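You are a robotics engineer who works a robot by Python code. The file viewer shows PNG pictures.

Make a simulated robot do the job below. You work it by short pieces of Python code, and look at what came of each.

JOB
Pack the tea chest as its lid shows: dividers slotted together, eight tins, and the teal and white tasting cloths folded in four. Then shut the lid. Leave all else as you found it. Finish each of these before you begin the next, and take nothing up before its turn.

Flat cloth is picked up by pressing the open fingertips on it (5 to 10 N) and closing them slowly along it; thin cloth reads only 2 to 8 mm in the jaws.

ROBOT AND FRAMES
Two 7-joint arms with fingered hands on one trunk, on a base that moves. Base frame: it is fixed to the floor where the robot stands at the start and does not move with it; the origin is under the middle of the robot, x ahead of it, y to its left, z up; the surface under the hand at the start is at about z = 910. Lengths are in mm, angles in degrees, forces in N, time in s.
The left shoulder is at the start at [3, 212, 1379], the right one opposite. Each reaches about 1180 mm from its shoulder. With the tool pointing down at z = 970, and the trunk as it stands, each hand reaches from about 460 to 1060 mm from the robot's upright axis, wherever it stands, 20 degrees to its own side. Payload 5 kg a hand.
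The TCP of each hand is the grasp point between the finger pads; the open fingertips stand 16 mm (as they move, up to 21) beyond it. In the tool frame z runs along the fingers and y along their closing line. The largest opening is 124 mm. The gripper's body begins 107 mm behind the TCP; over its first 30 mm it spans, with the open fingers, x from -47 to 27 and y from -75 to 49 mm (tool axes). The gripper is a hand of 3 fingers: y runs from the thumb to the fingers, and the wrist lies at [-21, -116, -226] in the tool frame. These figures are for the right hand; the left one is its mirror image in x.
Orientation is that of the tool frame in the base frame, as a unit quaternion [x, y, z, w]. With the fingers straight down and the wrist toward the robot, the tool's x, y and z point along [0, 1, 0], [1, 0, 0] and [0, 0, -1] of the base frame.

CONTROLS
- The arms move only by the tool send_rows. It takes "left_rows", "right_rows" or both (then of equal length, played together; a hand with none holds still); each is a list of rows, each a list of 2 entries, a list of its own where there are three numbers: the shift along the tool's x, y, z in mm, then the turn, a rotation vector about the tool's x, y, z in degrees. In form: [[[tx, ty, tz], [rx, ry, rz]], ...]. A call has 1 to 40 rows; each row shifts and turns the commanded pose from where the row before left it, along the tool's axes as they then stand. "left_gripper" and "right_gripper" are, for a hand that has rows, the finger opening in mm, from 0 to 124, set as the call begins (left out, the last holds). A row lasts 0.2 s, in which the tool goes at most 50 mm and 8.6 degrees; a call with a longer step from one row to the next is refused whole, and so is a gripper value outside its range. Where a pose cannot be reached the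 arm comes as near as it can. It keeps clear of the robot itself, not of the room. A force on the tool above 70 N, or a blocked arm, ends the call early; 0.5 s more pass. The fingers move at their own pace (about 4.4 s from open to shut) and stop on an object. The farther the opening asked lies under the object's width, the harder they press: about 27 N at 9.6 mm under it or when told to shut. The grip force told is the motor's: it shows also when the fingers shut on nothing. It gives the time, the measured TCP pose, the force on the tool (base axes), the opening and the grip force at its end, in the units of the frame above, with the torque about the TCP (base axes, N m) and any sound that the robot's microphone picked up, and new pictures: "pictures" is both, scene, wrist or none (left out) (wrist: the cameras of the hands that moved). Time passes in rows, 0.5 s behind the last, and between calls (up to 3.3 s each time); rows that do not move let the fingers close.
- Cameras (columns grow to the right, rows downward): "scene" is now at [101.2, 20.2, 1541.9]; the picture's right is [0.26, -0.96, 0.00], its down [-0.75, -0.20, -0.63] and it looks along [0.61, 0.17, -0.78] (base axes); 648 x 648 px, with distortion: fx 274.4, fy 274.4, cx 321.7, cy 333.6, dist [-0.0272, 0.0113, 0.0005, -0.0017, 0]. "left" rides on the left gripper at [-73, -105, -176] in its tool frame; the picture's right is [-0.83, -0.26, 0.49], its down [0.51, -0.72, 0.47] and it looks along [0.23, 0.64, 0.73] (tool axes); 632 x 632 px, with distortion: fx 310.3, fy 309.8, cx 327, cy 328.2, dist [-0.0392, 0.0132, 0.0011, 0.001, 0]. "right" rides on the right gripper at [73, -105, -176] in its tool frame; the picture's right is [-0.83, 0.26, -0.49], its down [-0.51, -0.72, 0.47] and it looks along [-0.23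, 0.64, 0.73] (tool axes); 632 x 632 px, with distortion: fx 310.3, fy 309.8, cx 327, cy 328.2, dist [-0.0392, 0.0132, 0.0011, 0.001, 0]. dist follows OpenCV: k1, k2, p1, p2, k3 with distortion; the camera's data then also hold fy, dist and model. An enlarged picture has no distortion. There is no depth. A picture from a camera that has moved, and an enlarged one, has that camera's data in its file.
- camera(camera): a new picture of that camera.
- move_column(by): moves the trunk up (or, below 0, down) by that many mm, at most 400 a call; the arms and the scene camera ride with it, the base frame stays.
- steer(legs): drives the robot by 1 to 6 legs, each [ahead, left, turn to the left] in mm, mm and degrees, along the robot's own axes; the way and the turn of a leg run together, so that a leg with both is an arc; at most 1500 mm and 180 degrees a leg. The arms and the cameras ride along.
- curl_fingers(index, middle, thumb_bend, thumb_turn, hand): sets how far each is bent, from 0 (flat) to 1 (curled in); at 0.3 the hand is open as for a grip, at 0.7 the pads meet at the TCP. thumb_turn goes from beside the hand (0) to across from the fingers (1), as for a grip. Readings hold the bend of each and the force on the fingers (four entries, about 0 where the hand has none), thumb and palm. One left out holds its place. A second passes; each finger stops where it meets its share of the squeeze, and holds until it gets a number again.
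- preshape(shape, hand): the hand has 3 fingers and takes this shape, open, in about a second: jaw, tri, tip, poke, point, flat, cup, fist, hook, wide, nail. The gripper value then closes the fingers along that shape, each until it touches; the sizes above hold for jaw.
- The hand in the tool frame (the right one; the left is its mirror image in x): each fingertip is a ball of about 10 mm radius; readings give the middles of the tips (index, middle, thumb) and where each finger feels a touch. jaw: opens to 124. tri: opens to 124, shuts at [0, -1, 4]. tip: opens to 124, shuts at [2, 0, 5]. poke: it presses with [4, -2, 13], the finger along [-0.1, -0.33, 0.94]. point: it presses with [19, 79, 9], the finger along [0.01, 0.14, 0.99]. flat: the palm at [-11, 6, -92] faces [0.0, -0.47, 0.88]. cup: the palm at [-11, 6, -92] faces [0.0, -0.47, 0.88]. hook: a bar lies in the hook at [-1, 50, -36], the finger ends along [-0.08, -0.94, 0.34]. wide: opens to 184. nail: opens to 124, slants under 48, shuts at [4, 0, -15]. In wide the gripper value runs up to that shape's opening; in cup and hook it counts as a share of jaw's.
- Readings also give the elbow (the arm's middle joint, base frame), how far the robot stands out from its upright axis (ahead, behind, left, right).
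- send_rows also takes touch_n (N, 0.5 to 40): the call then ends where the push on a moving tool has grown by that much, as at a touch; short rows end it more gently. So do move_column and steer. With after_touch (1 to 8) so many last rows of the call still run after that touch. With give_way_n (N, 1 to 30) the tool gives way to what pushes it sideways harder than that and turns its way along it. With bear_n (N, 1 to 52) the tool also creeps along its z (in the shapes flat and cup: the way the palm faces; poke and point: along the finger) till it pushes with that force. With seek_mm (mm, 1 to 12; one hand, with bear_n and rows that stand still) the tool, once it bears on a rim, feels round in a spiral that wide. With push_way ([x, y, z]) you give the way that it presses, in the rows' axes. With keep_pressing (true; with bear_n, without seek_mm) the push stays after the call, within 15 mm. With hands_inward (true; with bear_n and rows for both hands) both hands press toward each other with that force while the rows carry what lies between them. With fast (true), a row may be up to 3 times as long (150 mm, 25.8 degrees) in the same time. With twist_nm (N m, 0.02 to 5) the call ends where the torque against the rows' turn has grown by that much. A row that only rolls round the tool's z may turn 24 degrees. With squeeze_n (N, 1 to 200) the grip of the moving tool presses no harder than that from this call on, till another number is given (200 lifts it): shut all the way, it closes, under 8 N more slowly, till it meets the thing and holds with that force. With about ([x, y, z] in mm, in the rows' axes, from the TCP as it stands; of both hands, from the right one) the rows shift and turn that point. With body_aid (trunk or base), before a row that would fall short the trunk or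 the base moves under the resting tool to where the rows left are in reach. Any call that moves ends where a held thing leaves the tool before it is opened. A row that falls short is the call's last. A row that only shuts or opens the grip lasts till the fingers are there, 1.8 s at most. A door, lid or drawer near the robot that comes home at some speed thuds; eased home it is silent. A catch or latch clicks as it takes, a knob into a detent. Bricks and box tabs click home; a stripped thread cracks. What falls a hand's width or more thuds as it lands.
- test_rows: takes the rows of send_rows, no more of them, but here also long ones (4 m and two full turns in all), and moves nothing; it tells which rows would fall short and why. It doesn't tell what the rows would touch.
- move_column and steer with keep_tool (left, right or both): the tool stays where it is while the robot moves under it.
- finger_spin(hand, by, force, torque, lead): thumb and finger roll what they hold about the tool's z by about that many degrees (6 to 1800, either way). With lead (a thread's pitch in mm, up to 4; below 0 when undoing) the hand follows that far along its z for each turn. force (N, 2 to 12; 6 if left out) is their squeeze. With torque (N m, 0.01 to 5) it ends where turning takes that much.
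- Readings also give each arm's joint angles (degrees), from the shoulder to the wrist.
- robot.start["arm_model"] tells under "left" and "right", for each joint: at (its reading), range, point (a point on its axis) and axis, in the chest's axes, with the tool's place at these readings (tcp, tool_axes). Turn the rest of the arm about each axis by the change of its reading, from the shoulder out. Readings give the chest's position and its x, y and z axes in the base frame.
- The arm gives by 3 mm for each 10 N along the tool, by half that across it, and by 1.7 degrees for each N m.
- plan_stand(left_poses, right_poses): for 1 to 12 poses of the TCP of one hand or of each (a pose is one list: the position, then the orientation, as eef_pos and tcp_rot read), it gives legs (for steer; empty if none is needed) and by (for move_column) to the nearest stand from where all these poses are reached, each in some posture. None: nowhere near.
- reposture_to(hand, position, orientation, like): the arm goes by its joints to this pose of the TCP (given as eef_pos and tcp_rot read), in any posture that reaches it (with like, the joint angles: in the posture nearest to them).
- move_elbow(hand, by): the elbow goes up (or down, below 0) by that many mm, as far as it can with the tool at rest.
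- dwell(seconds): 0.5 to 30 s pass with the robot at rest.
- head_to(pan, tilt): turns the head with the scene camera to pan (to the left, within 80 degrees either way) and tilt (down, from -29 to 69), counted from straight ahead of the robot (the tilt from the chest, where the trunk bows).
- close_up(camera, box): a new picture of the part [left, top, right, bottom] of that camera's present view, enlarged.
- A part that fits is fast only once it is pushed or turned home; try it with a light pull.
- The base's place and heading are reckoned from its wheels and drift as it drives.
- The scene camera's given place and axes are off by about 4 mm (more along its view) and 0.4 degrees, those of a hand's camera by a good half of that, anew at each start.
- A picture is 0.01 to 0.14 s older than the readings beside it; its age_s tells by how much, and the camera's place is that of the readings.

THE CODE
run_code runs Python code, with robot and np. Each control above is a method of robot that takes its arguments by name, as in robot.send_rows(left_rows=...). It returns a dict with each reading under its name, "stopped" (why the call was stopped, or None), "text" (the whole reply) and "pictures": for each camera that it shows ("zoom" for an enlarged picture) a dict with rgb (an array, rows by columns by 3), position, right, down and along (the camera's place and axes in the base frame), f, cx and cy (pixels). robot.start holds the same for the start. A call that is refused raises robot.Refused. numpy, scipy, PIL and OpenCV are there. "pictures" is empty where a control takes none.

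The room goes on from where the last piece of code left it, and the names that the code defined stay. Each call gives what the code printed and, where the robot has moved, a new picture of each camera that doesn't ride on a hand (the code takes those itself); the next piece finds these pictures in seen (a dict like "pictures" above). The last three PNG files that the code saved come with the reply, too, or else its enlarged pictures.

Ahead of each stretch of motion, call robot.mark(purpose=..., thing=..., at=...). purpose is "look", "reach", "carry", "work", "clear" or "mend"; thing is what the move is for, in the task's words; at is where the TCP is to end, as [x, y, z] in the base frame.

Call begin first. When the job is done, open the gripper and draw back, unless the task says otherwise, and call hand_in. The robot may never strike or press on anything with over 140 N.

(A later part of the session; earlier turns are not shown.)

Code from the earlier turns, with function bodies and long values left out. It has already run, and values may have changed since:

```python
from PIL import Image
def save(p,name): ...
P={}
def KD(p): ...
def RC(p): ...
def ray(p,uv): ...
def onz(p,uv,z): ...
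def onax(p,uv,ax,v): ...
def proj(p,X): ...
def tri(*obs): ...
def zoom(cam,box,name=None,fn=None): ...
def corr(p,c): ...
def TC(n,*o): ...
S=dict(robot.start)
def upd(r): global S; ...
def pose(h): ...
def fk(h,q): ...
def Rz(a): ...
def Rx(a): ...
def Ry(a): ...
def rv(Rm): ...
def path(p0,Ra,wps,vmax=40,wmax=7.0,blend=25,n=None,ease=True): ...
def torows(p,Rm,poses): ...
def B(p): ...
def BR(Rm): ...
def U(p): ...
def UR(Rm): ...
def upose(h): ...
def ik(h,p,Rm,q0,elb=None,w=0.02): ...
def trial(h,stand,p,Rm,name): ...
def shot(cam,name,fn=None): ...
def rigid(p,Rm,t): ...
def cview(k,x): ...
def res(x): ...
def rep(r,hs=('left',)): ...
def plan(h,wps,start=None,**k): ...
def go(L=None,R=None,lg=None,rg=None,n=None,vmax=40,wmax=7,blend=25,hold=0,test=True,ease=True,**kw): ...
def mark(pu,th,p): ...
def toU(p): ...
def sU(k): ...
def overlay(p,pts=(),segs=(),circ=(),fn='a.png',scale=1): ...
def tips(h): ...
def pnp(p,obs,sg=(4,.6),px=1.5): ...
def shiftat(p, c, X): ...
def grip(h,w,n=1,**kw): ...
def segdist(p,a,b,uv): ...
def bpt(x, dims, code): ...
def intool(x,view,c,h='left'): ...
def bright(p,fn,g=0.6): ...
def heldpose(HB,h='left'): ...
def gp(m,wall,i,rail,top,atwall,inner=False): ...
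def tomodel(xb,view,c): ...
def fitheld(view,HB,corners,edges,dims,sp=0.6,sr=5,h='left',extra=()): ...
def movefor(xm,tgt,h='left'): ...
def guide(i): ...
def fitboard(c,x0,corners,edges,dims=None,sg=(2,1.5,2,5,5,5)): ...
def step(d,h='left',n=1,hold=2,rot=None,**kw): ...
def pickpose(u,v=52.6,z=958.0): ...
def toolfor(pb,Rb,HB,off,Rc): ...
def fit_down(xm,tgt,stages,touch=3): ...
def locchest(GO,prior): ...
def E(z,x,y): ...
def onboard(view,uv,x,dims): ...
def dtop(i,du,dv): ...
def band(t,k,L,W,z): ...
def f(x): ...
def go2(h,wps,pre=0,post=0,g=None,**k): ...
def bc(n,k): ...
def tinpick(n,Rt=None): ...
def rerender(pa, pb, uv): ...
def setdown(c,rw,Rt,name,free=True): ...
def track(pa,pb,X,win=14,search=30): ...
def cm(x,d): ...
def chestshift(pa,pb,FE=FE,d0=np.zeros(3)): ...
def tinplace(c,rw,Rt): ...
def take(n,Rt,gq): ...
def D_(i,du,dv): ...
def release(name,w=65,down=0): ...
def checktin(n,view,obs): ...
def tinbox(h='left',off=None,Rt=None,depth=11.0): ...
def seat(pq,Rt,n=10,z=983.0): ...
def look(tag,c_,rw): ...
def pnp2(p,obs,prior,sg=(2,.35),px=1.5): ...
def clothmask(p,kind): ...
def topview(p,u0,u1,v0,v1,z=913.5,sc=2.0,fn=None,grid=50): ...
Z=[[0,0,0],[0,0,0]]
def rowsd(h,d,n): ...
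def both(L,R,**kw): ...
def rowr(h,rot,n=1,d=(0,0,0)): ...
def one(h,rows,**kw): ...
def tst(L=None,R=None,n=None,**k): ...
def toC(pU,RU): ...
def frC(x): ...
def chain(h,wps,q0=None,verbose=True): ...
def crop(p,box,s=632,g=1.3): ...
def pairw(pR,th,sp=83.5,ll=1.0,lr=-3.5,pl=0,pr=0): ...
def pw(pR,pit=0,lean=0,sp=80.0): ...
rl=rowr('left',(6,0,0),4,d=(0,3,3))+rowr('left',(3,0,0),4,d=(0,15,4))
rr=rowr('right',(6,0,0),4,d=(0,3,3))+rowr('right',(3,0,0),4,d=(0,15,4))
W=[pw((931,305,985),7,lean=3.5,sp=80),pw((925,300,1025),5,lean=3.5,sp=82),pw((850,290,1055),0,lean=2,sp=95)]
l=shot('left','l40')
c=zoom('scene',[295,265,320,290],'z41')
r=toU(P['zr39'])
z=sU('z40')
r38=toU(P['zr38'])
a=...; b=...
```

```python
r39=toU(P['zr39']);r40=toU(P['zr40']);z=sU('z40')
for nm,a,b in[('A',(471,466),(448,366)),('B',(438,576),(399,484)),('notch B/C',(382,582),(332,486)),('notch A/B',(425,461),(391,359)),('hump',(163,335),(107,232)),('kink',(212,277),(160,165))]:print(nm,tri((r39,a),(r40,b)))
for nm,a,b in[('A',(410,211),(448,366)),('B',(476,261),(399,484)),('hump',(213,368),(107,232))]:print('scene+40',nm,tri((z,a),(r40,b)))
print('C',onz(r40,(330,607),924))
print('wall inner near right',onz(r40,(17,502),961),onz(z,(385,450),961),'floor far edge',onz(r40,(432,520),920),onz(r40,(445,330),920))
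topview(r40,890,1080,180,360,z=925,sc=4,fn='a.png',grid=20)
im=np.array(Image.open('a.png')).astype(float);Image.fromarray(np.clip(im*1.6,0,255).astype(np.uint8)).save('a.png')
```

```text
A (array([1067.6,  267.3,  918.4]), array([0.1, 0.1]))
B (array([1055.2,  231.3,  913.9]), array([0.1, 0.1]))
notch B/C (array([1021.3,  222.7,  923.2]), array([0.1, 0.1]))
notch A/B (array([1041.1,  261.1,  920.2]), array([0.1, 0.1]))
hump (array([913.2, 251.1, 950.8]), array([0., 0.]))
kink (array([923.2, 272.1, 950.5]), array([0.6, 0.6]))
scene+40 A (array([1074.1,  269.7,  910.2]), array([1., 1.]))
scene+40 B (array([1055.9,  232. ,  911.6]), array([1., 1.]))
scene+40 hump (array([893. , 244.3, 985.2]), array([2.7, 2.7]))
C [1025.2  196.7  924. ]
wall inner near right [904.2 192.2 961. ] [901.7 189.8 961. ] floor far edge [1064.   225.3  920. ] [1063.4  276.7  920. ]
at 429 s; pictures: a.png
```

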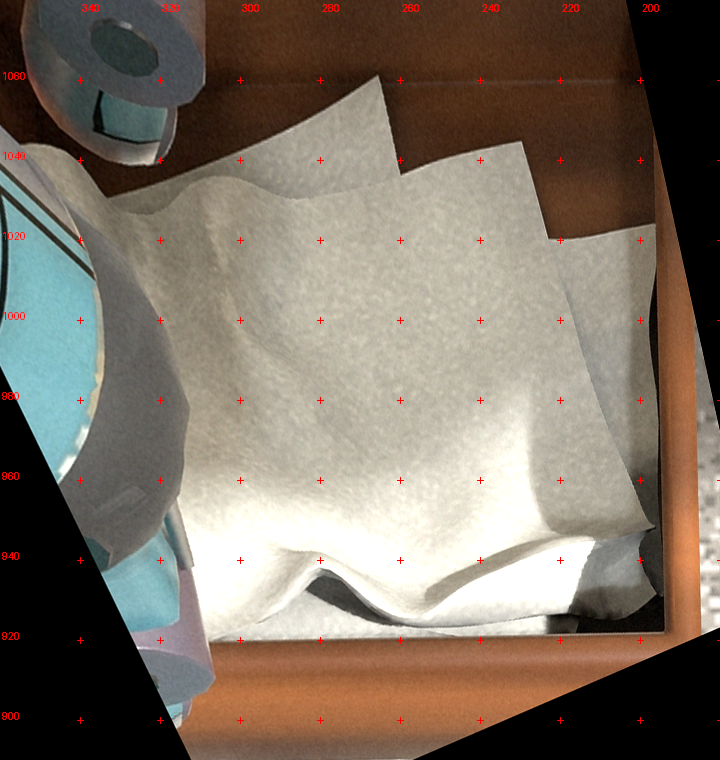

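```python
mark('reach','white tasting cloth',(975,292,945))
r=upd(robot.preshape(shape='point',hand='left'));rep(r,('left',));print(S['left_fingertips'],S['left_bend'])
a=zoom('scene',[230,190,340,300],'z42');bright(a,'b.png',1.3)
r=shot('right','r42','a.png')
```

```text
left U [ 945.   289.  1055.5] eul(z,x,y) [-90.01   2.27   0.96] F [ 0.3 -0.1  0.4] Tq [ 0.11  0.03 -0.04] gap 0.0 gf 0.0 elb [ 523.8  397.  1195. ] q [ 63  40 -39  69  92 -98 -80]
stopped: None | ['stops so far: 1']
[[-19.3, 81.2, -1.3], [14.6, -9.7, -67.3], [-23.6, 40.1, -32.8]] [0.26, 0.98, 0.99, 0.62]
at 430 s; pictures: scene, b.png, a.png
```

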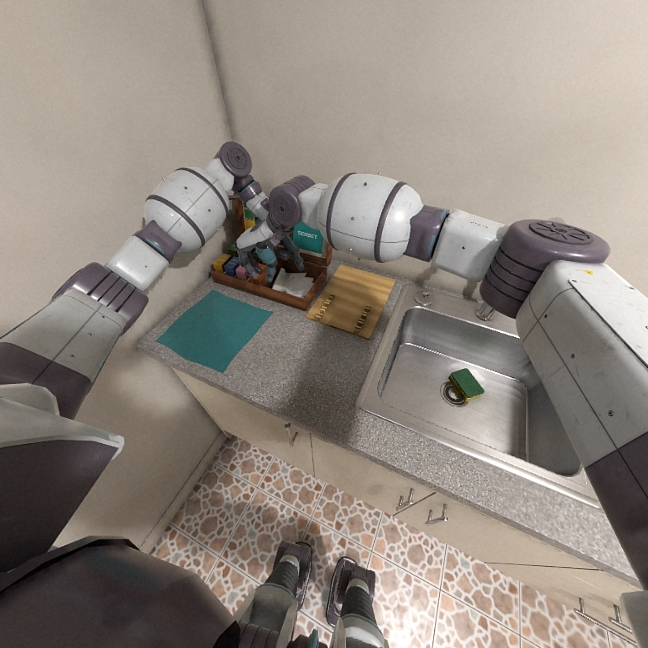

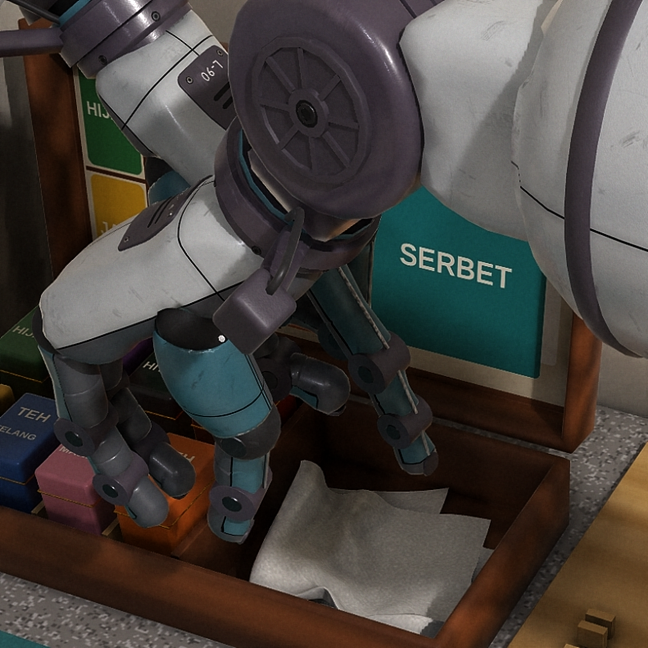

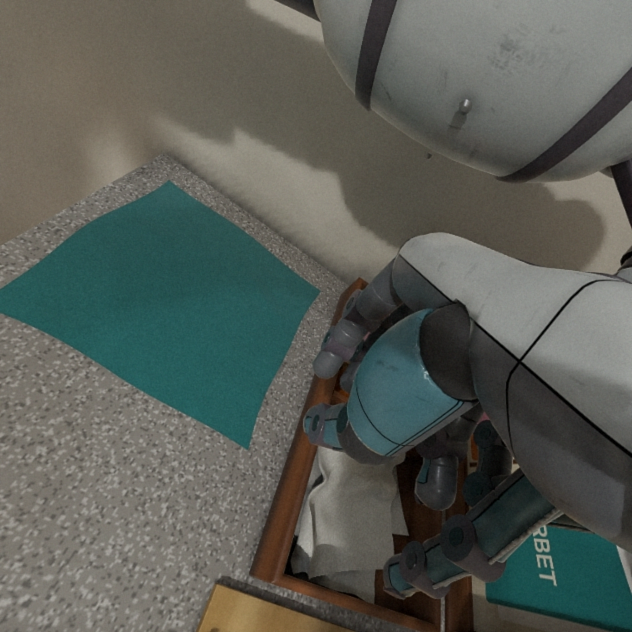

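```python
tipL=np.array([-19.3,81.2,-1.3])
def attip(t,Rm):return np.array(t,float)-Rm@tipL,Rm
Rp=E(-25,0,-4)
L=[((945,295,1060),E(-85,2,0)),attip((1005,250,1030),E(-50,1,-2)),attip((1040,274,990),Rp),attip((1044,274,958),Rp)]
R=[((770,220,1050),E(105,-3,0)),((700,150,1030),E(170,-1,0))]
print(L[-1][0]);chain('left',L);chain('right',R)
mark('reach','white tasting cloth',L[-1][0])
go(L=L,R=R,vmax=30,wmax=6,blend=15,hold=1)
print(tips('left'))
l=shot('left','l43','c.png');a=zoom('scene',[262,240,342,320],'z43');bright(a,'b.png',1.4)
```

```text
[978.8 325.7 951. ]
left [ 945  295 1060] err 0.0 0.0 q [ 62  41 -38  70  92 -96 -76] elb [ 515.  403. 1193.] wr [ 948.  412. 1286.]
left [ 968.  325. 1026.] err 0.0 0.0 q [ 54  44 -33  76  83 -76 -48] elb [ 467.  420. 1163.] wr [ 902.  431. 1248.]
left [975. 326. 983.] err 0.0 0.0 q [ 45  45 -30  84  67 -63 -21] elb [ 428.  418. 1127.] wr [ 865.  401. 1200.]
left [979. 326. 951.] err 0.0 0.0 q [ 44  44 -30  81  67 -61 -23] elb [ 429.  410. 1116.] wr [ 869.  401. 1168.]
right [ 770  220 1050] err 0.0 0.0 q [ 86  10 -90  92  87 -52 -17] elb [ 785. -331. 1297.] wr [ 809.  111. 1276.]
right [ 700  150 1030] err 0.0 0.0 q [ 80   5 -85  85 110 -86 -83] elb [ 769. -293. 1248.] wr [ 817.  147. 1256.]
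left U [978.  325.4 950.7] eul(z,x,y) [-24.96  -0.24  -3.71] F [ 0.2 -0.2  0.7] Tq [0.08 0.1  0.01] gap 0.0 gf 0.2 elb [ 428.3  420.5 1129.9] q [ 46  46 -34  81  69 -59 -21]
right U [ 699.5  150.2 1031.7] eul(z,x,y) [169.93  -1.13  -0.  ] F [ 0.1 -0.  -0.2] Tq [-0.01  0.03  0.01] gap 20.6 gf 0.1 elb [ 774.3 -294.3 1265. ] q [ 82   6 -87  85 112 -84 -83]
stopped: None | ["left joints allow a turn about the tool's z of: [140.0, -120.0]", "right joints allow a turn about the tool's z of: [230.0, -110.0]", 'stops so far: 1']
[array([1041.2,  275.1,  956.3]), array([ 972.8,  343.1, 1018.9]), array([999.7, 289.4, 985.5])]
at 435 s; pictures: scene, c.png, b.png
```

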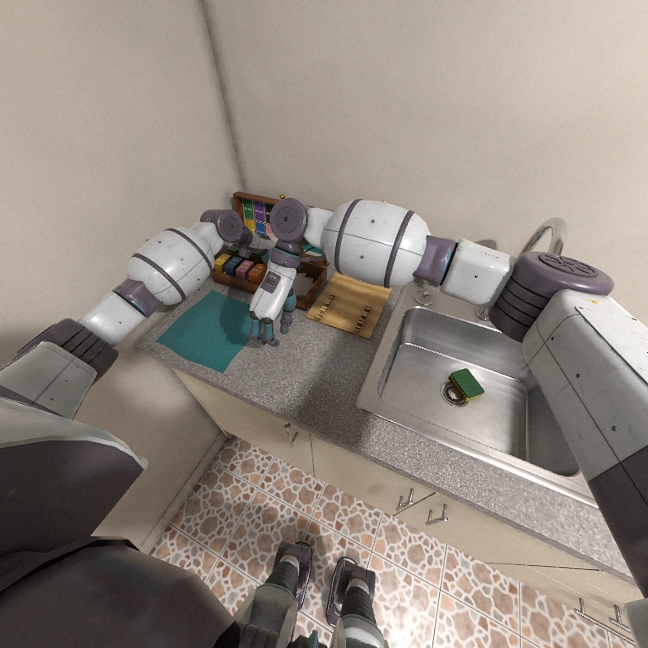

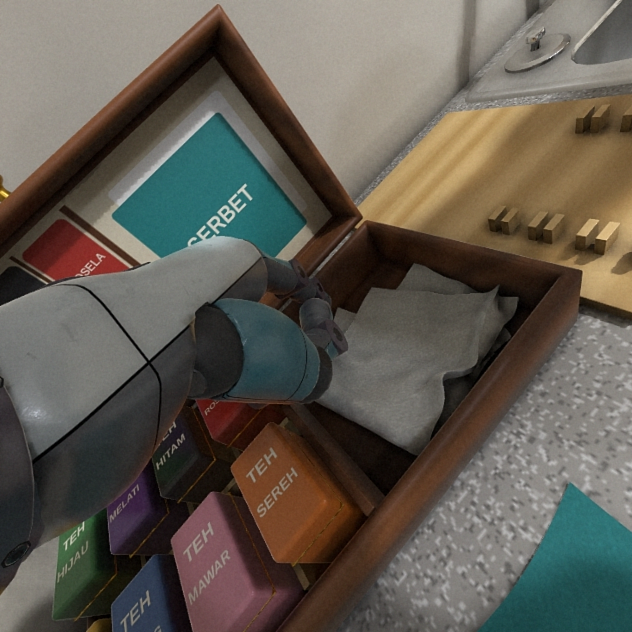

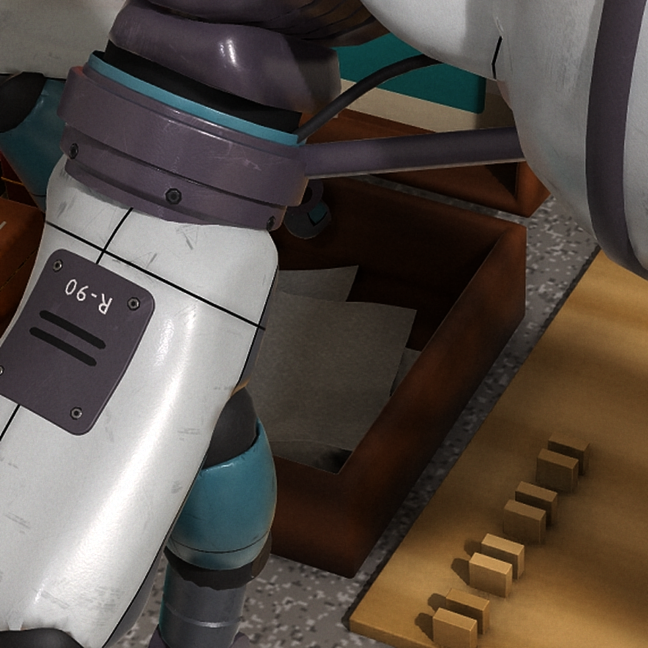

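```python
a=zoom('left',[290,230,540,480],'zl43');l=toU(a);z=sU('z43')
a2=dict(l);a2['rgb']=np.clip(l['rgb']*1.8,0,255).astype(np.uint8)
overlay(a2,pts=[np.array([1045,275,921.]),np.array([1050,273,921.]),np.array([1041,240,921.])],circ=[(tips('left')[0],10)],fn='a.png')
zz=dict(z);zz['rgb']=np.clip(z['rgb']*1.8,0,255).astype(np.uint8)
overlay(zz,pts=[np.array([1045,275,918.])],circ=[(tips('left')[0],10)],fn='b.png')
```

```text
at 435 s; pictures: a.png, b.png
```

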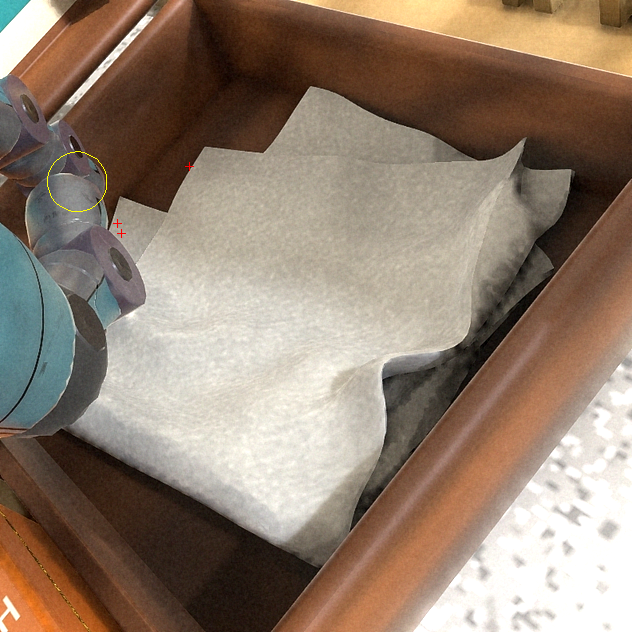

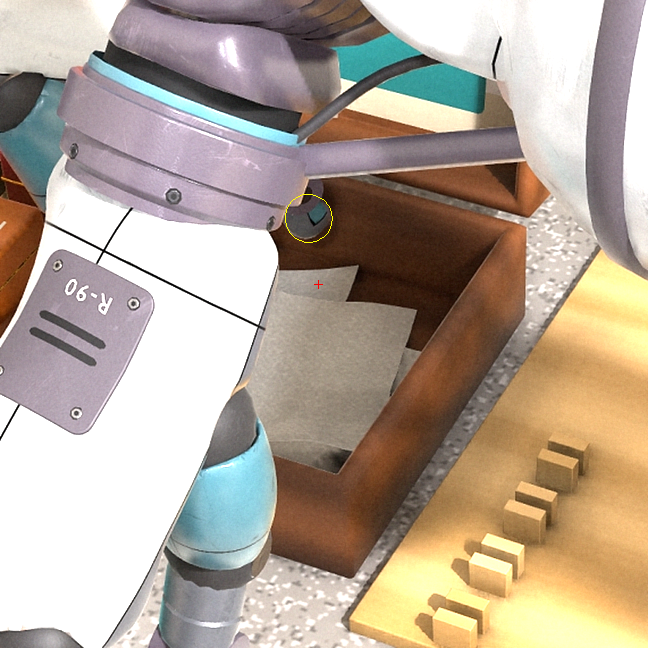

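```python
mark('work','white tasting cloth',(975,290,922))
t=tips('left')[0]
go(L=[(upose('left')[0]+[1047-t[0],273.5-t[1],-18],upose('left')[1])],n=3)
one('left',rowsd('left',(0,0,-14),7),touch_n=2.5);print(tips('left')[0])
p,Rm=pose('left');pw_=list(map(float,Rm.T@np.array([0,0,-1.])))
one('left',[Z]*2+rowsd('left',(-4,-36,0),9),bear_n=3.5,push_way=pw_);print(tips('left')[0])
a=zoom('left',[290,230,540,480],'zl44');bright(a,'a.png',1.8)
a=zoom('scene',[262,240,342,320],'z44');bright(a,'b.png',1.8)
```

```text
left U [983.8 323.5 933. ] eul(z,x,y) [-24.96  -0.24  -3.71] F [-0.3 -0.4  0.3] Tq [0.06 0.01 0.03] gap 0.0 gf 0.0 elb [ 433.3  413.7 1122.9] q [ 46  44 -34  79  69 -58 -23]
stopped: None | ["left joints allow a turn about the tool's z of: [140.0, -130.0]", 'stops so far: 1']
left U [983.8 323.7 923.1] eul(z,x,y) [-24.96  -0.24  -3.71] F [0.4 0.  0.2] Tq [ 0.02  0.09 -0.03] gap 119.0 gf 0.1 elb [ 433.2  411.6 1120.1] q [ 45  44 -34  78  69 -57 -23]
stopped: stopped in row 7 (left hand): the force on the tool changed by as much as was asked; the commanded pose now lies on the row's line, as far along as the tool got | ["left joints allow a turn about the tool's z of: [130.0, -130.0]", 'stops so far: 1', "stopped in row 7 (left hand): the force on the tool changed by as much as was asked; the commanded pose now lies on the row's line, as far along as the tool got"]
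[[-18.7, 77.0, 0.5], [13.6, -7.8, -68.9], [-23.6, 37.0, -32.4]] [0.0, 0.0, 0.0, 0.0, 0.0, 0.0]
[1045.6  274.3  927.7]
left U [980.4 287.8 919. ] eul(z,x,y) [-24.8   -0.25  -4.28] F [0.1 0.7 3.4] Tq [-0.1  -0.15  0.06] gap 0.0 gf 0.0 elb [ 430.1  406.1 1110. ] q [ 44  43 -35  82  66 -56 -19]
stopped: None | ["left joints allow a turn about the tool's z of: [150.0, -100.0]", 'stops so far: 1']
[[-17.4, 78.1, 0.1], [13.6, -7.8, -68.9], [-23.6, 37.0, -32.4]] [0.1, 0.0, 0.1, 0.1, 0.0, 0.0]
[1043.8  239.4  924.8]
at 441 s; pictures: scene, a.png, b.png
```

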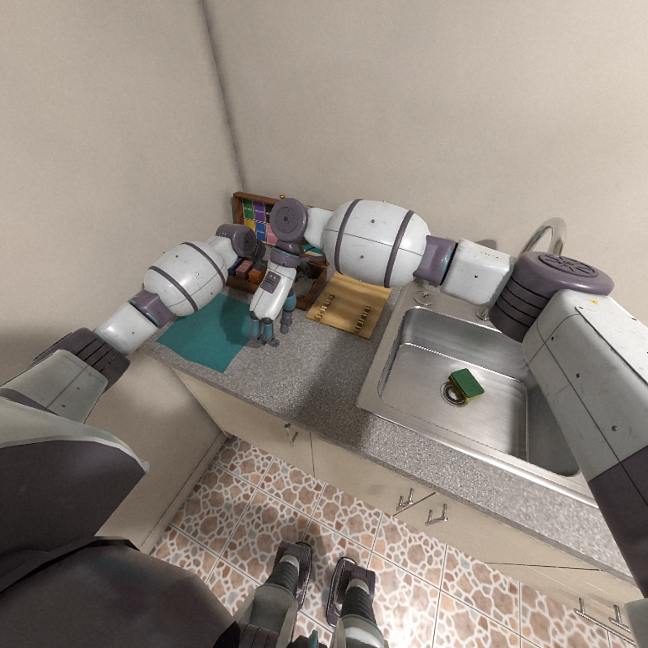

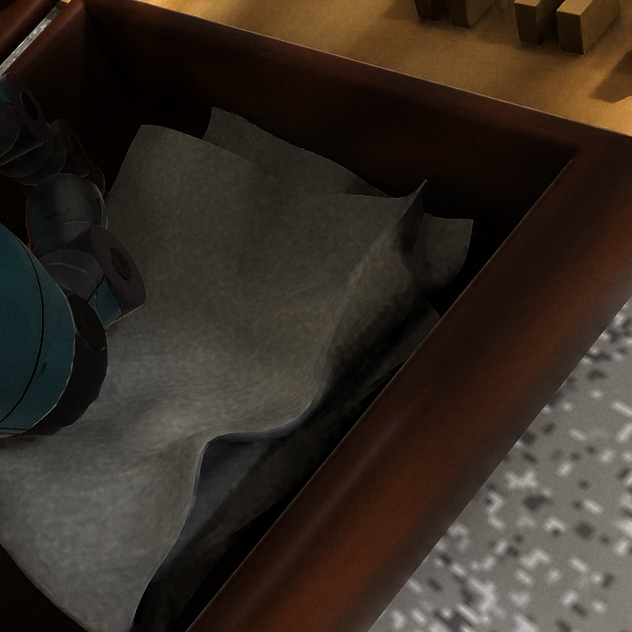

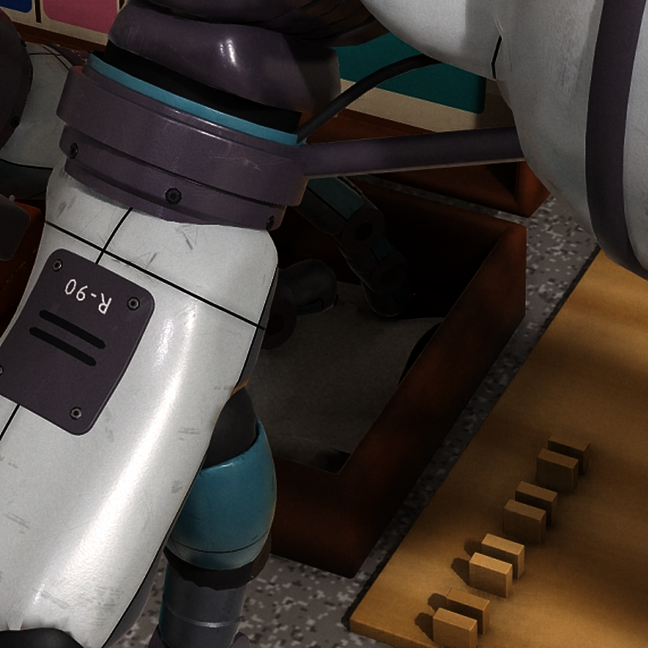

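```python
p,Rm=upose('left')
go(L=[(p+[-3,0,22],Rm),(p+[-55,20,62],Rm)],vmax=18,blend=10,hold=1);print(tips('left')[0])
l=shot('left','l45');a=zoom('left',[260,170,520,430],'zl45');bright(a,'a.png',1.7)
a=zoom('scene',[280,255,335,310],'z45');bright(a,'b.png',1.8)
```

```text
left U [925.7 307.4 981. ] eul(z,x,y) [-24.81  -0.48  -3.82] F [ 0.1 -0.   0.4] Tq [ 0.04  0.06 -0.02] gap 119.0 gf 0.2 elb [ 382.   446.6 1137.9] q [ 41  51 -32  93  69 -60 -14]
stopped: None | ["left joints allow a turn about the tool's z of: [160.0, -100.0]", 'stops so far: 1']
[987.7 258.4 985.5]
at 443 s; pictures: scene, a.png, b.png
```

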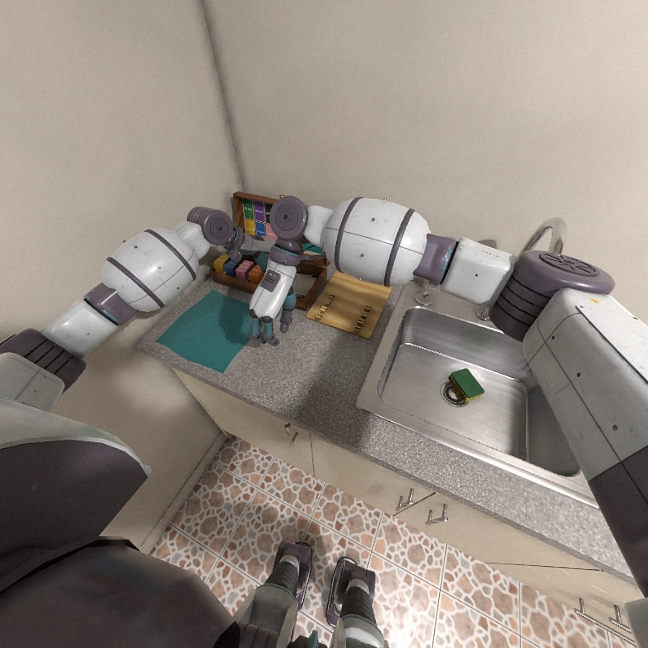

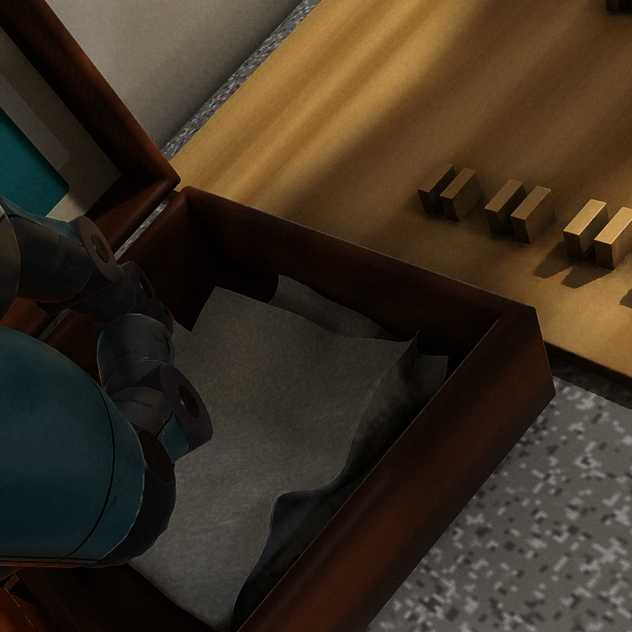

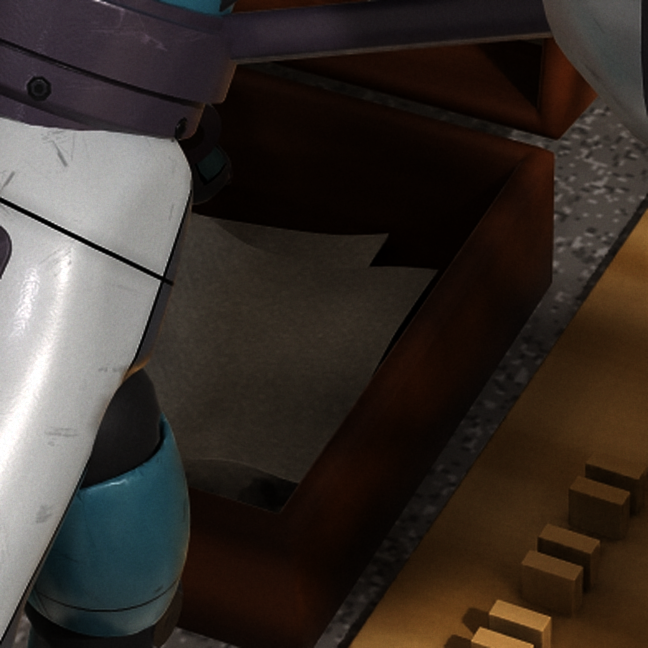

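```python
l=toU(P['zl45']);z=sU('z45')
print('A',onz(z,(389,234),919),'B',tri((l,(216,287)),(z,(437,270))),onz(z,(437,270),922),'C',onz(l,(281,274),926))
r=upd(robot.preshape(shape='jaw',hand='left'));print(S['left_fingertips'],S['left_finger_gap'],tips('left'))
r=shot('right','r46','c.png')
topview(toU(r),570,890,240,570,z=918,sc=2,fn='a.png',grid=50)
a=zoom('scene',[150,280,280,380],'z46');topview(sU('z46'),570,890,240,570,z=913.5,sc=2,fn='b.png',grid=50)
```

```text
A [1062.5  237.2  919. ] B (array([1044.1,  212.7,  925.7]), array([1.3, 1.3])) [1050.   215.2  922. ] C [1015.5  194.1  926. ]
[[-9.1, 72.1, 4.2], [15.9, 66.7, 3.9], [-1.0, -67.8, 4.1]] 115.1 [array([987.4, 268.8, 981.3]), array([992.9, 293.8, 981. ]), array([864. , 334.7, 972.2])]
at 445 s; pictures: scene, c.png, a.png, b.png
```

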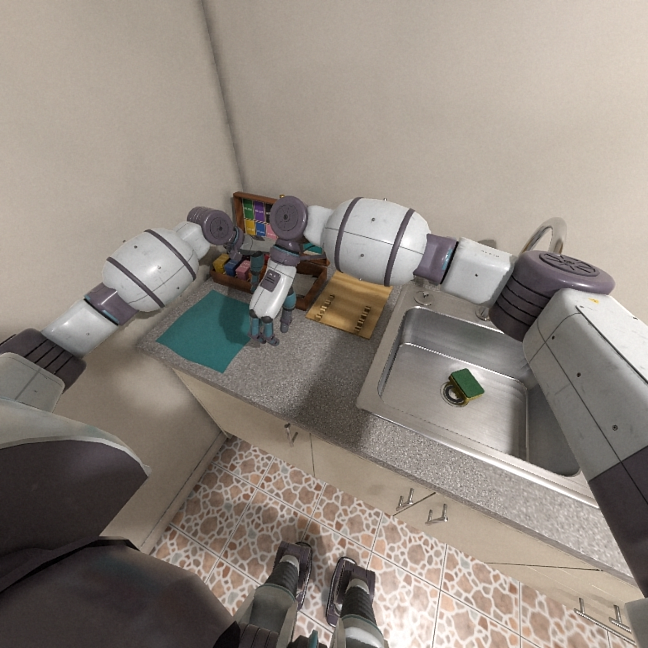

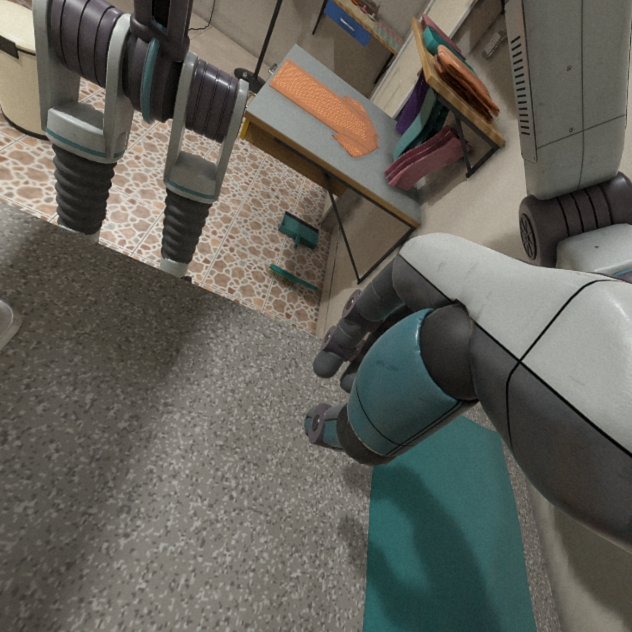

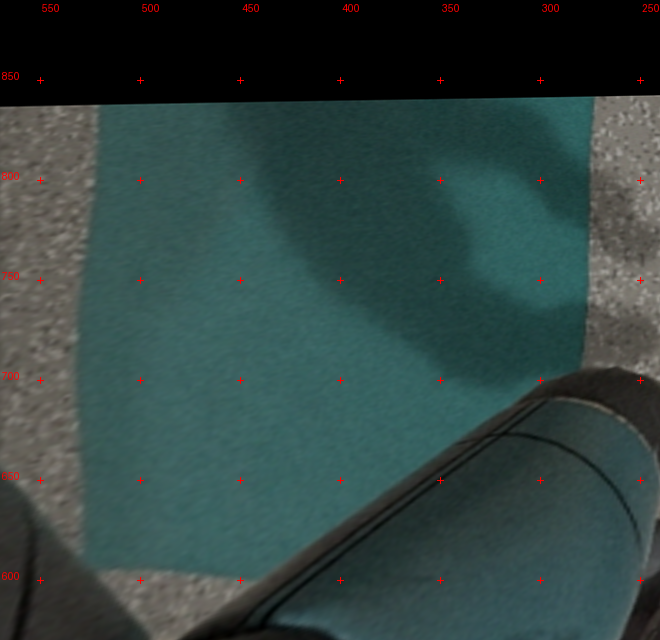

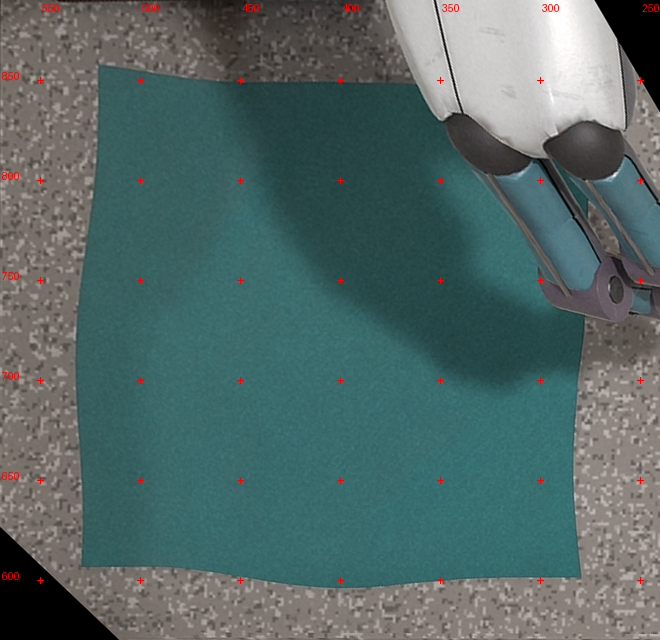

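```python
mark('reach','teal tasting cloth',(726,301,930))
L=[((935,320,1040),E(-18,0,-2)),((975,385,1095),E(5,3,0)),((978,390,1100),E(8,4,0))]
R=[((700,165,1025),E(174,-1,0)),((724,295,965),E(180,-1,0.3)),((726,301,936),E(180,-1,0.3))]
chain('left',L);chain('right',R)
print(tst(L=L,R=R,vmax=30))
```

```text
left [ 935  320 1040] err 0.0 0.0 q [ 46  52 -31  95  64 -67  -4] elb [ 399.  452. 1159.] wr [ 824.  379. 1261.]
left [ 975  385 1095] err 0.0 0.0 q [ 54  49 -32  90  49 -76  16] elb [ 443.  444. 1181.] wr [ 859.  384. 1321.]
left [ 978  390 1100] err 0.0 0.0 q [ 55  49 -33  90  46 -77  18] elb [ 448.  442. 1183.] wr [ 863.  379. 1327.]
right [ 700  165 1025] err 0.0 0.0 q [ 82   3 -88  82 113 -86 -87] elb [ 770. -270. 1263.] wr [ 817.  170. 1251.]
right [724 295 965] err 0.0 0.0 q [  80  -19  -90   46  111  -92 -106] elb [ 698. -103. 1254.] wr [ 838.  312. 1191.]
right [726 301 936] err 0.0 0.0 q [  78  -21  -91   41  110  -92 -109] elb [ 683.  -88. 1243.] wr [ 840.  318. 1162.]
right hand would fall short: row 5, 6 (row 5: the arm would meet the other arm; short by 25.0 mm and 1.0 degrees; the last pose is in reach with the trunk moved by -50.0 mm; with body_aid the robot looks for a place from which the rows are in reach)
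left fingertips at the last pose, as now bent (base frame): [[970.0, 564.0, 1095.0], [962.0, 586.0, 1096.0], [830.0, 528.0, 1098.0]]
right fingertips at the last pose, as now bent (base frame): [[647.0, 409.0, 935.0], [644.0, 432.0, 935.0], [686.0, 423.0, 937.0]]
at 445 s; pictures: scene
```

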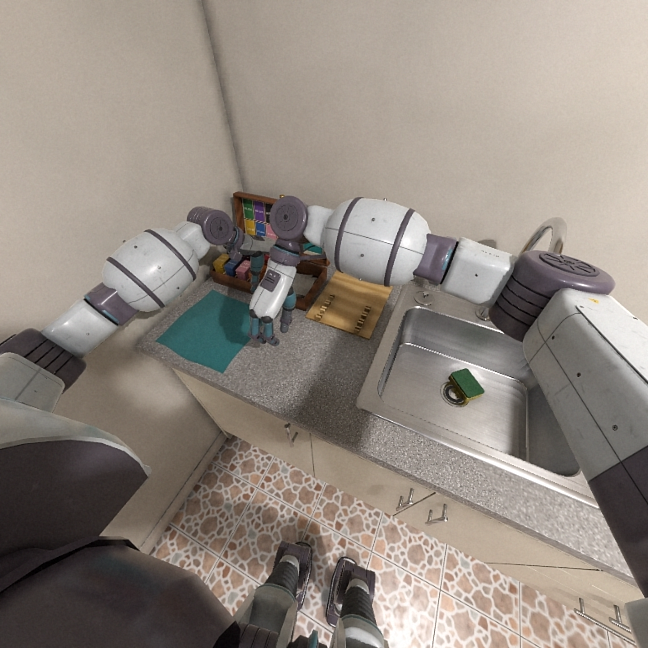

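```python
L=[((938,318,1040),E(-24,0,-2)),((985,378,1090),E(-20,2,0))]
R=[((712,230,1000),E(175,-1,0)),((724,295,965),E(178,-1,0.3)),((726,300,936),E(178,-1,0.3))]
rl=plan('left',L,vmax=35);rr=[Z]*3+plan('right',R,vmax=30,blend=15)
n=max(len(rl),len(rr));rl+=[Z]*(n-len(rl));rr+=[Z]*(n-len(rr))
print(n,robot.test_rows(left_rows=rl,right_rows=rr)['text'])
```

```text
12 every row is in reach
left fingertips at the last pose, as now bent (base frame): [[977.0, 518.0, 1085.0], [980.0, 541.0, 1085.0], [837.0, 552.0, 1088.0]]
right fingertips at the last pose, as now bent (base frame): [[647.0, 408.0, 935.0], [645.0, 432.0, 935.0], [687.0, 422.0, 938.0]]
at 445 s; pictures: scene
```

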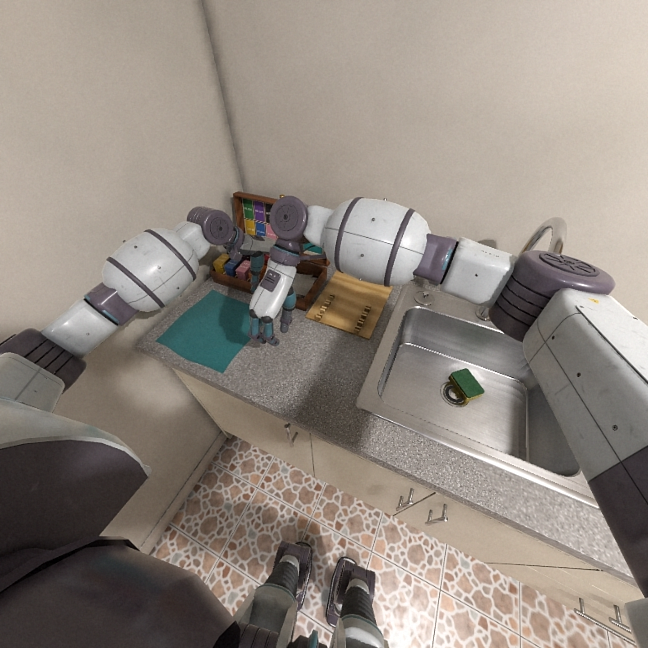

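```python
both(rl,rr,left_gripper=26,right_gripper=26)
one('right',[Z]*6,bear_n=7);print(tips('right'))
r=shot('right','r47','c.png')
topview(toU(r),570,890,240,570,z=917,sc=2,fn='a.png',grid=50)
```

```text
left U [ 986.   378.1 1089.1] eul(z,x,y) [-20.3    2.19   0.12] F [ 0.  -0.4  0.3] Tq [0.09 0.05 0.02] gap 27.1 gf 0.0 elb [ 457.3  440.8 1191. ] q [ 57  48 -33  82  67 -72 -15]
right U [727.9 300.4 939.8] eul(z,x,y) [177.96  -1.31   0.98] F [ 0.1  0.1 -0.2] Tq [-0.02  0.04 -0.01] gap 25.6 gf 0.0 elb [ 689.4  -98.4 1241. ] q [  78  -20  -90   44  108  -90 -107]
stopped: None | ["left joints allow a turn about the tool's z of: [100.0, -70.0]", "right joints allow a turn about the tool's z of: [220.0, 0.0]", 'stops so far: 1']
left [[-7.9, 23.0, 5.0], [15.8, 23.5, 5.8], [0.1, -24.3, 2.8]] [0.0, 0.0, 0.0, 0.0, 0.0, 0.1]
right [[8.1, 21.6, 4.5], [-16.8, 22.0, 4.4], [-0.1, -23.3, 3.7]] [0.1, 0.0, 0.0, 0.0, 0.0, 0.0]
right U [727.  300.3 926.9] eul(z,x,y) [177.96  -1.33   0.82] F [-0.4 -0.3  5.4] Tq [-0.04  0.12 -0.01] gap 25.7 gf 0.1 elb [ 683.8  -94.3 1234.1] q [  77  -20  -90   42  108  -90 -108]
stopped: None | ["right joints allow a turn about the tool's z of: [220.0, 0.0]", 'stops so far: 1']
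[[8.1, 21.6, 4.5], [-16.8, 22.0, 4.4], [-0.1, -23.3, 3.7]] [1.7, 0.0, 0.1, 0.0, 0.0, 0.0]
[array([705.2, 293.1, 921.9]), array([705.6, 318. , 922.6]), array([750.3, 299.7, 923.5])]
at 450 s; pictures: scene, c.png, a.png
```

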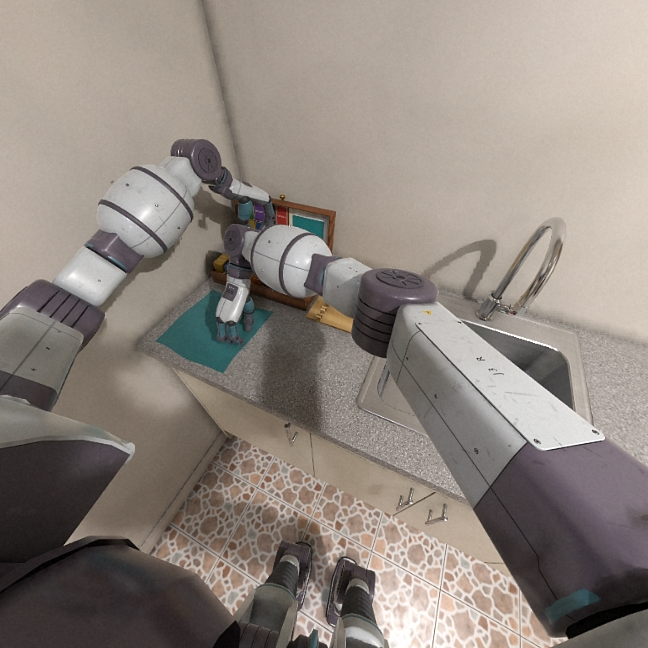

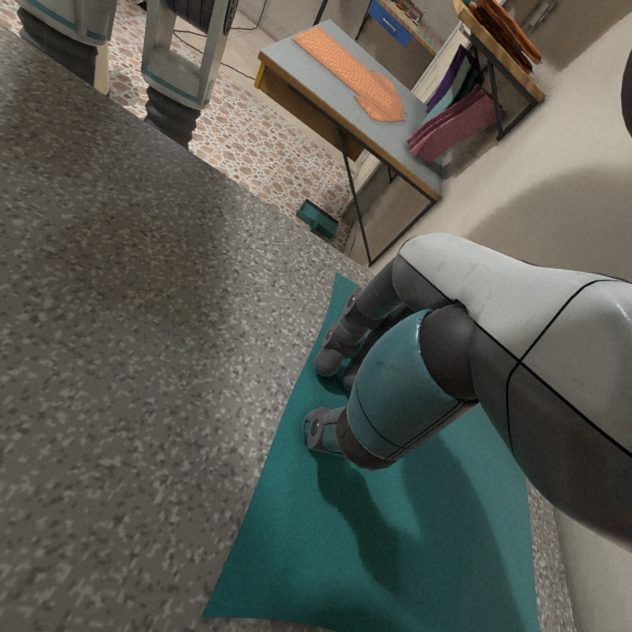

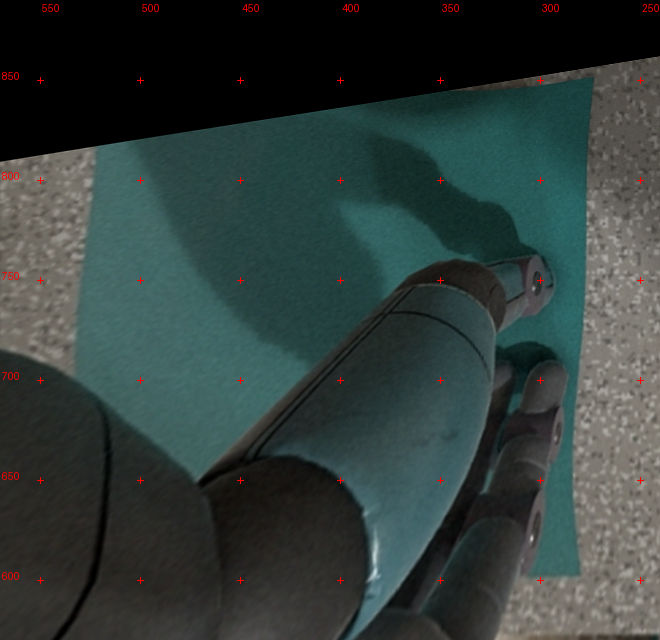

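```python
mark('work','teal tasting cloth',(727,300,927))
one('right',rowr('right',(0,0.45,0),1)+[Z]*2,bear_n=7)
one('right',[Z]*8,bear_n=7,g=0,squeeze_n=18)
r=shot('right','r48','c.png')
topview(toU(r),570,890,240,570,z=917,sc=2,fn='a.png',grid=50)
```

```text
right U [727.2 300.8 926.8] eul(z,x,y) [178.12  -1.03   0.31] F [ 0.1 -0.3  7.6] Tq [-0.08  0.17  0.01] gap 26.7 gf 0.0 elb [ 680.5  -89.6 1234. ] q [  77  -21  -90   41  108  -91 -108]
stopped: None | ["right joints allow a turn about the tool's z of: [220.0, 0.0]", 'stops so far: 1']
[[8.1, 21.6, 4.5], [-16.8, 22.0, 4.4], [-0.4, -24.4, 3.7]] [2.1, 0.1, 0.0, 0.0, 0.6, 0.0]
right U [727.7 300.7 927. ] eul(z,x,y) [178.12  -1.1    0.56] F [ 1.2 -0.8  7. ] Tq [-0.04 -0.11 -0.02] gap 0.0 gf 17.9 elb [ 681.5  -90.7 1233.9] q [  77  -21  -90   41  108  -91 -108]
stopped: None | ["right joints allow a turn about the tool's z of: [220.0, 0.0]", 'stops so far: 1']
[[10.0, 4.1, 5.1], [-14.4, 0.3, 3.1], [-1.1, -5.8, 4.1]] [0.0, 0.0, 0.0, 0.0, 0.1, 0.0]
at 454 s; pictures: scene, c.png, a.png
```

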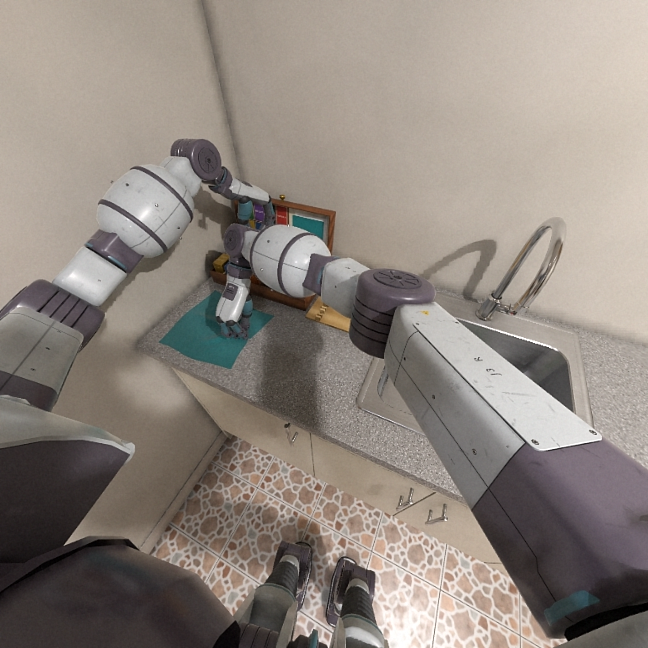

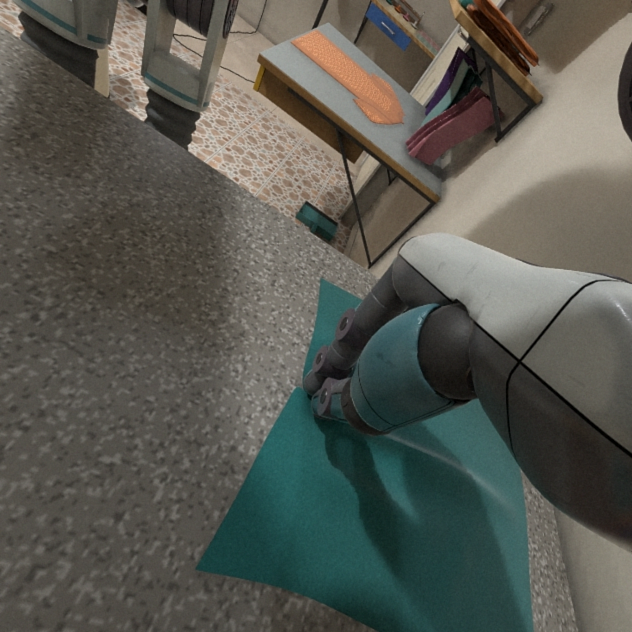

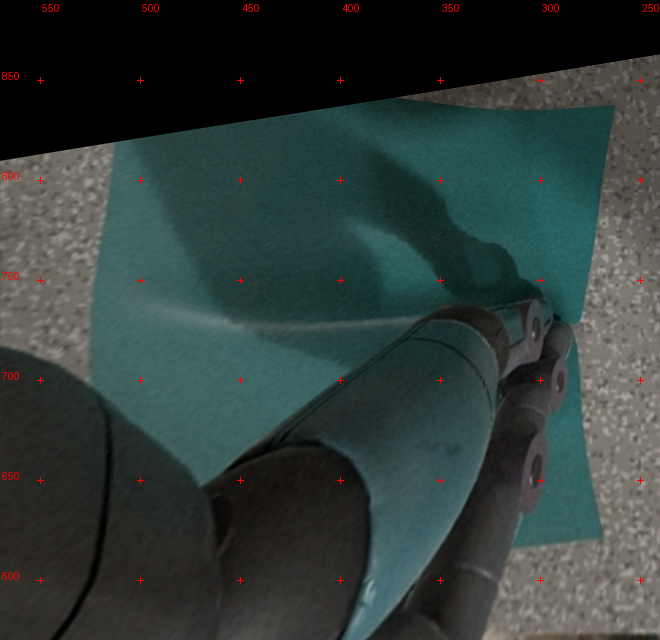

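```python
mark('carry','teal tasting cloth',(727,30,938))
pr,Rr=upose('right')
R=[(pr+[0,-12,10],Rr),((727,30,938),Rr)]
L=[((900,300,1075),E(-5,3,0)),((790,250,1010),E(0,2,-1)),((735,236,958),E(0,0,-1))]
rr=plan('right',R,vmax=20,blend=8);rl=[Z]*7+plan('left',L,vmax=30,blend=25)
n=max(len(rl),len(rr))+1;rl+=[Z]*(n-len(rl));rr+=[Z]*(n-len(rr))
t=robot.test_rows(left_rows=rl,right_rows=rr)['text'];print(n,t);chain('left',L)
assert 'short' not in t
both(rl,rr)
r=shot('right','r49');l=shot('left','l49')
Image.fromarray(np.hstack([l['rgb'],r['rgb']])).save('c.png')
a=zoom('scene',[225,285,375,435],'z49','b.png')
topview(sU('z49'),570,890,-30,300,z=913.5,sc=2,fn='a.png',grid=50)
```

```text
22 every row is in reach
left fingertips at the last pose, as now bent (base frame): [[709.0, 351.0, 955.0], [704.0, 376.0, 955.0], [661.0, 352.0, 957.0]]
right fingertips at the last pose, as now bent (base frame): [[708.0, 142.0, 930.0], [709.0, 167.0, 932.0], [717.0, 154.0, 931.0]]
left [ 900  300 1075] err 0.0 0.0 q [ 45  53 -30 106  52 -76  17] elb [ 388.  457. 1162.] wr [ 785.  320. 1301.]
left [ 790  250 1010] err 0.0 0.0 q [ 26  60 -26 124  42 -72  34] elb [ 290.  475. 1152.] wr [ 670.  264. 1234.]
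left [735 236 958] err 0.0 0.0 q [ 15  64 -24 128  38 -64  39] elb [ 234.  483. 1162.] wr [ 615.  257. 1182.]
left U [735.6 234.9 959.4] eul(z,x,y) [ 0.23  0.   -0.89] F [ 0.2 -0.2  0.5] Tq [0.05 0.08 0.01] gap 27.1 gf 0.1 elb [ 241.8  493.1 1182. ] q [ 18  66 -29 128  38 -63  42]
right U [726.9  29.4 935.4] eul(z,x,y) [177.96  -1.12   0.24] F [ 0.3 -0.1  0. ] Tq [-0.01  0.06 -0.01] gap 0.0 gf 3.1 elb [ 764.  -390.  1217.9] q [ 76  17 -90  90 107 -87 -97]
stopped: None | ["left joints allow a turn about the tool's z of: [220.0, -70.0]", "right joints allow a turn about the tool's z of: [190.0, -100.0]", 'stops so far: 1']
left [[-7.9, 23.0, 5.0], [15.8, 23.5, 5.8], [0.1, -24.3, 2.8]] [0.0, 0.1, 0.0, 0.0, 0.0, 0.0]
right [[8.7, 7.4, 4.7], [-15.5, 5.2, 5.8], [-0.6, -7.8, 2.7]] [0.1, 0.0, 0.0, 0.0, 0.0, 0.0]
at 459 s; pictures: scene, c.png, b.png, a.png
```

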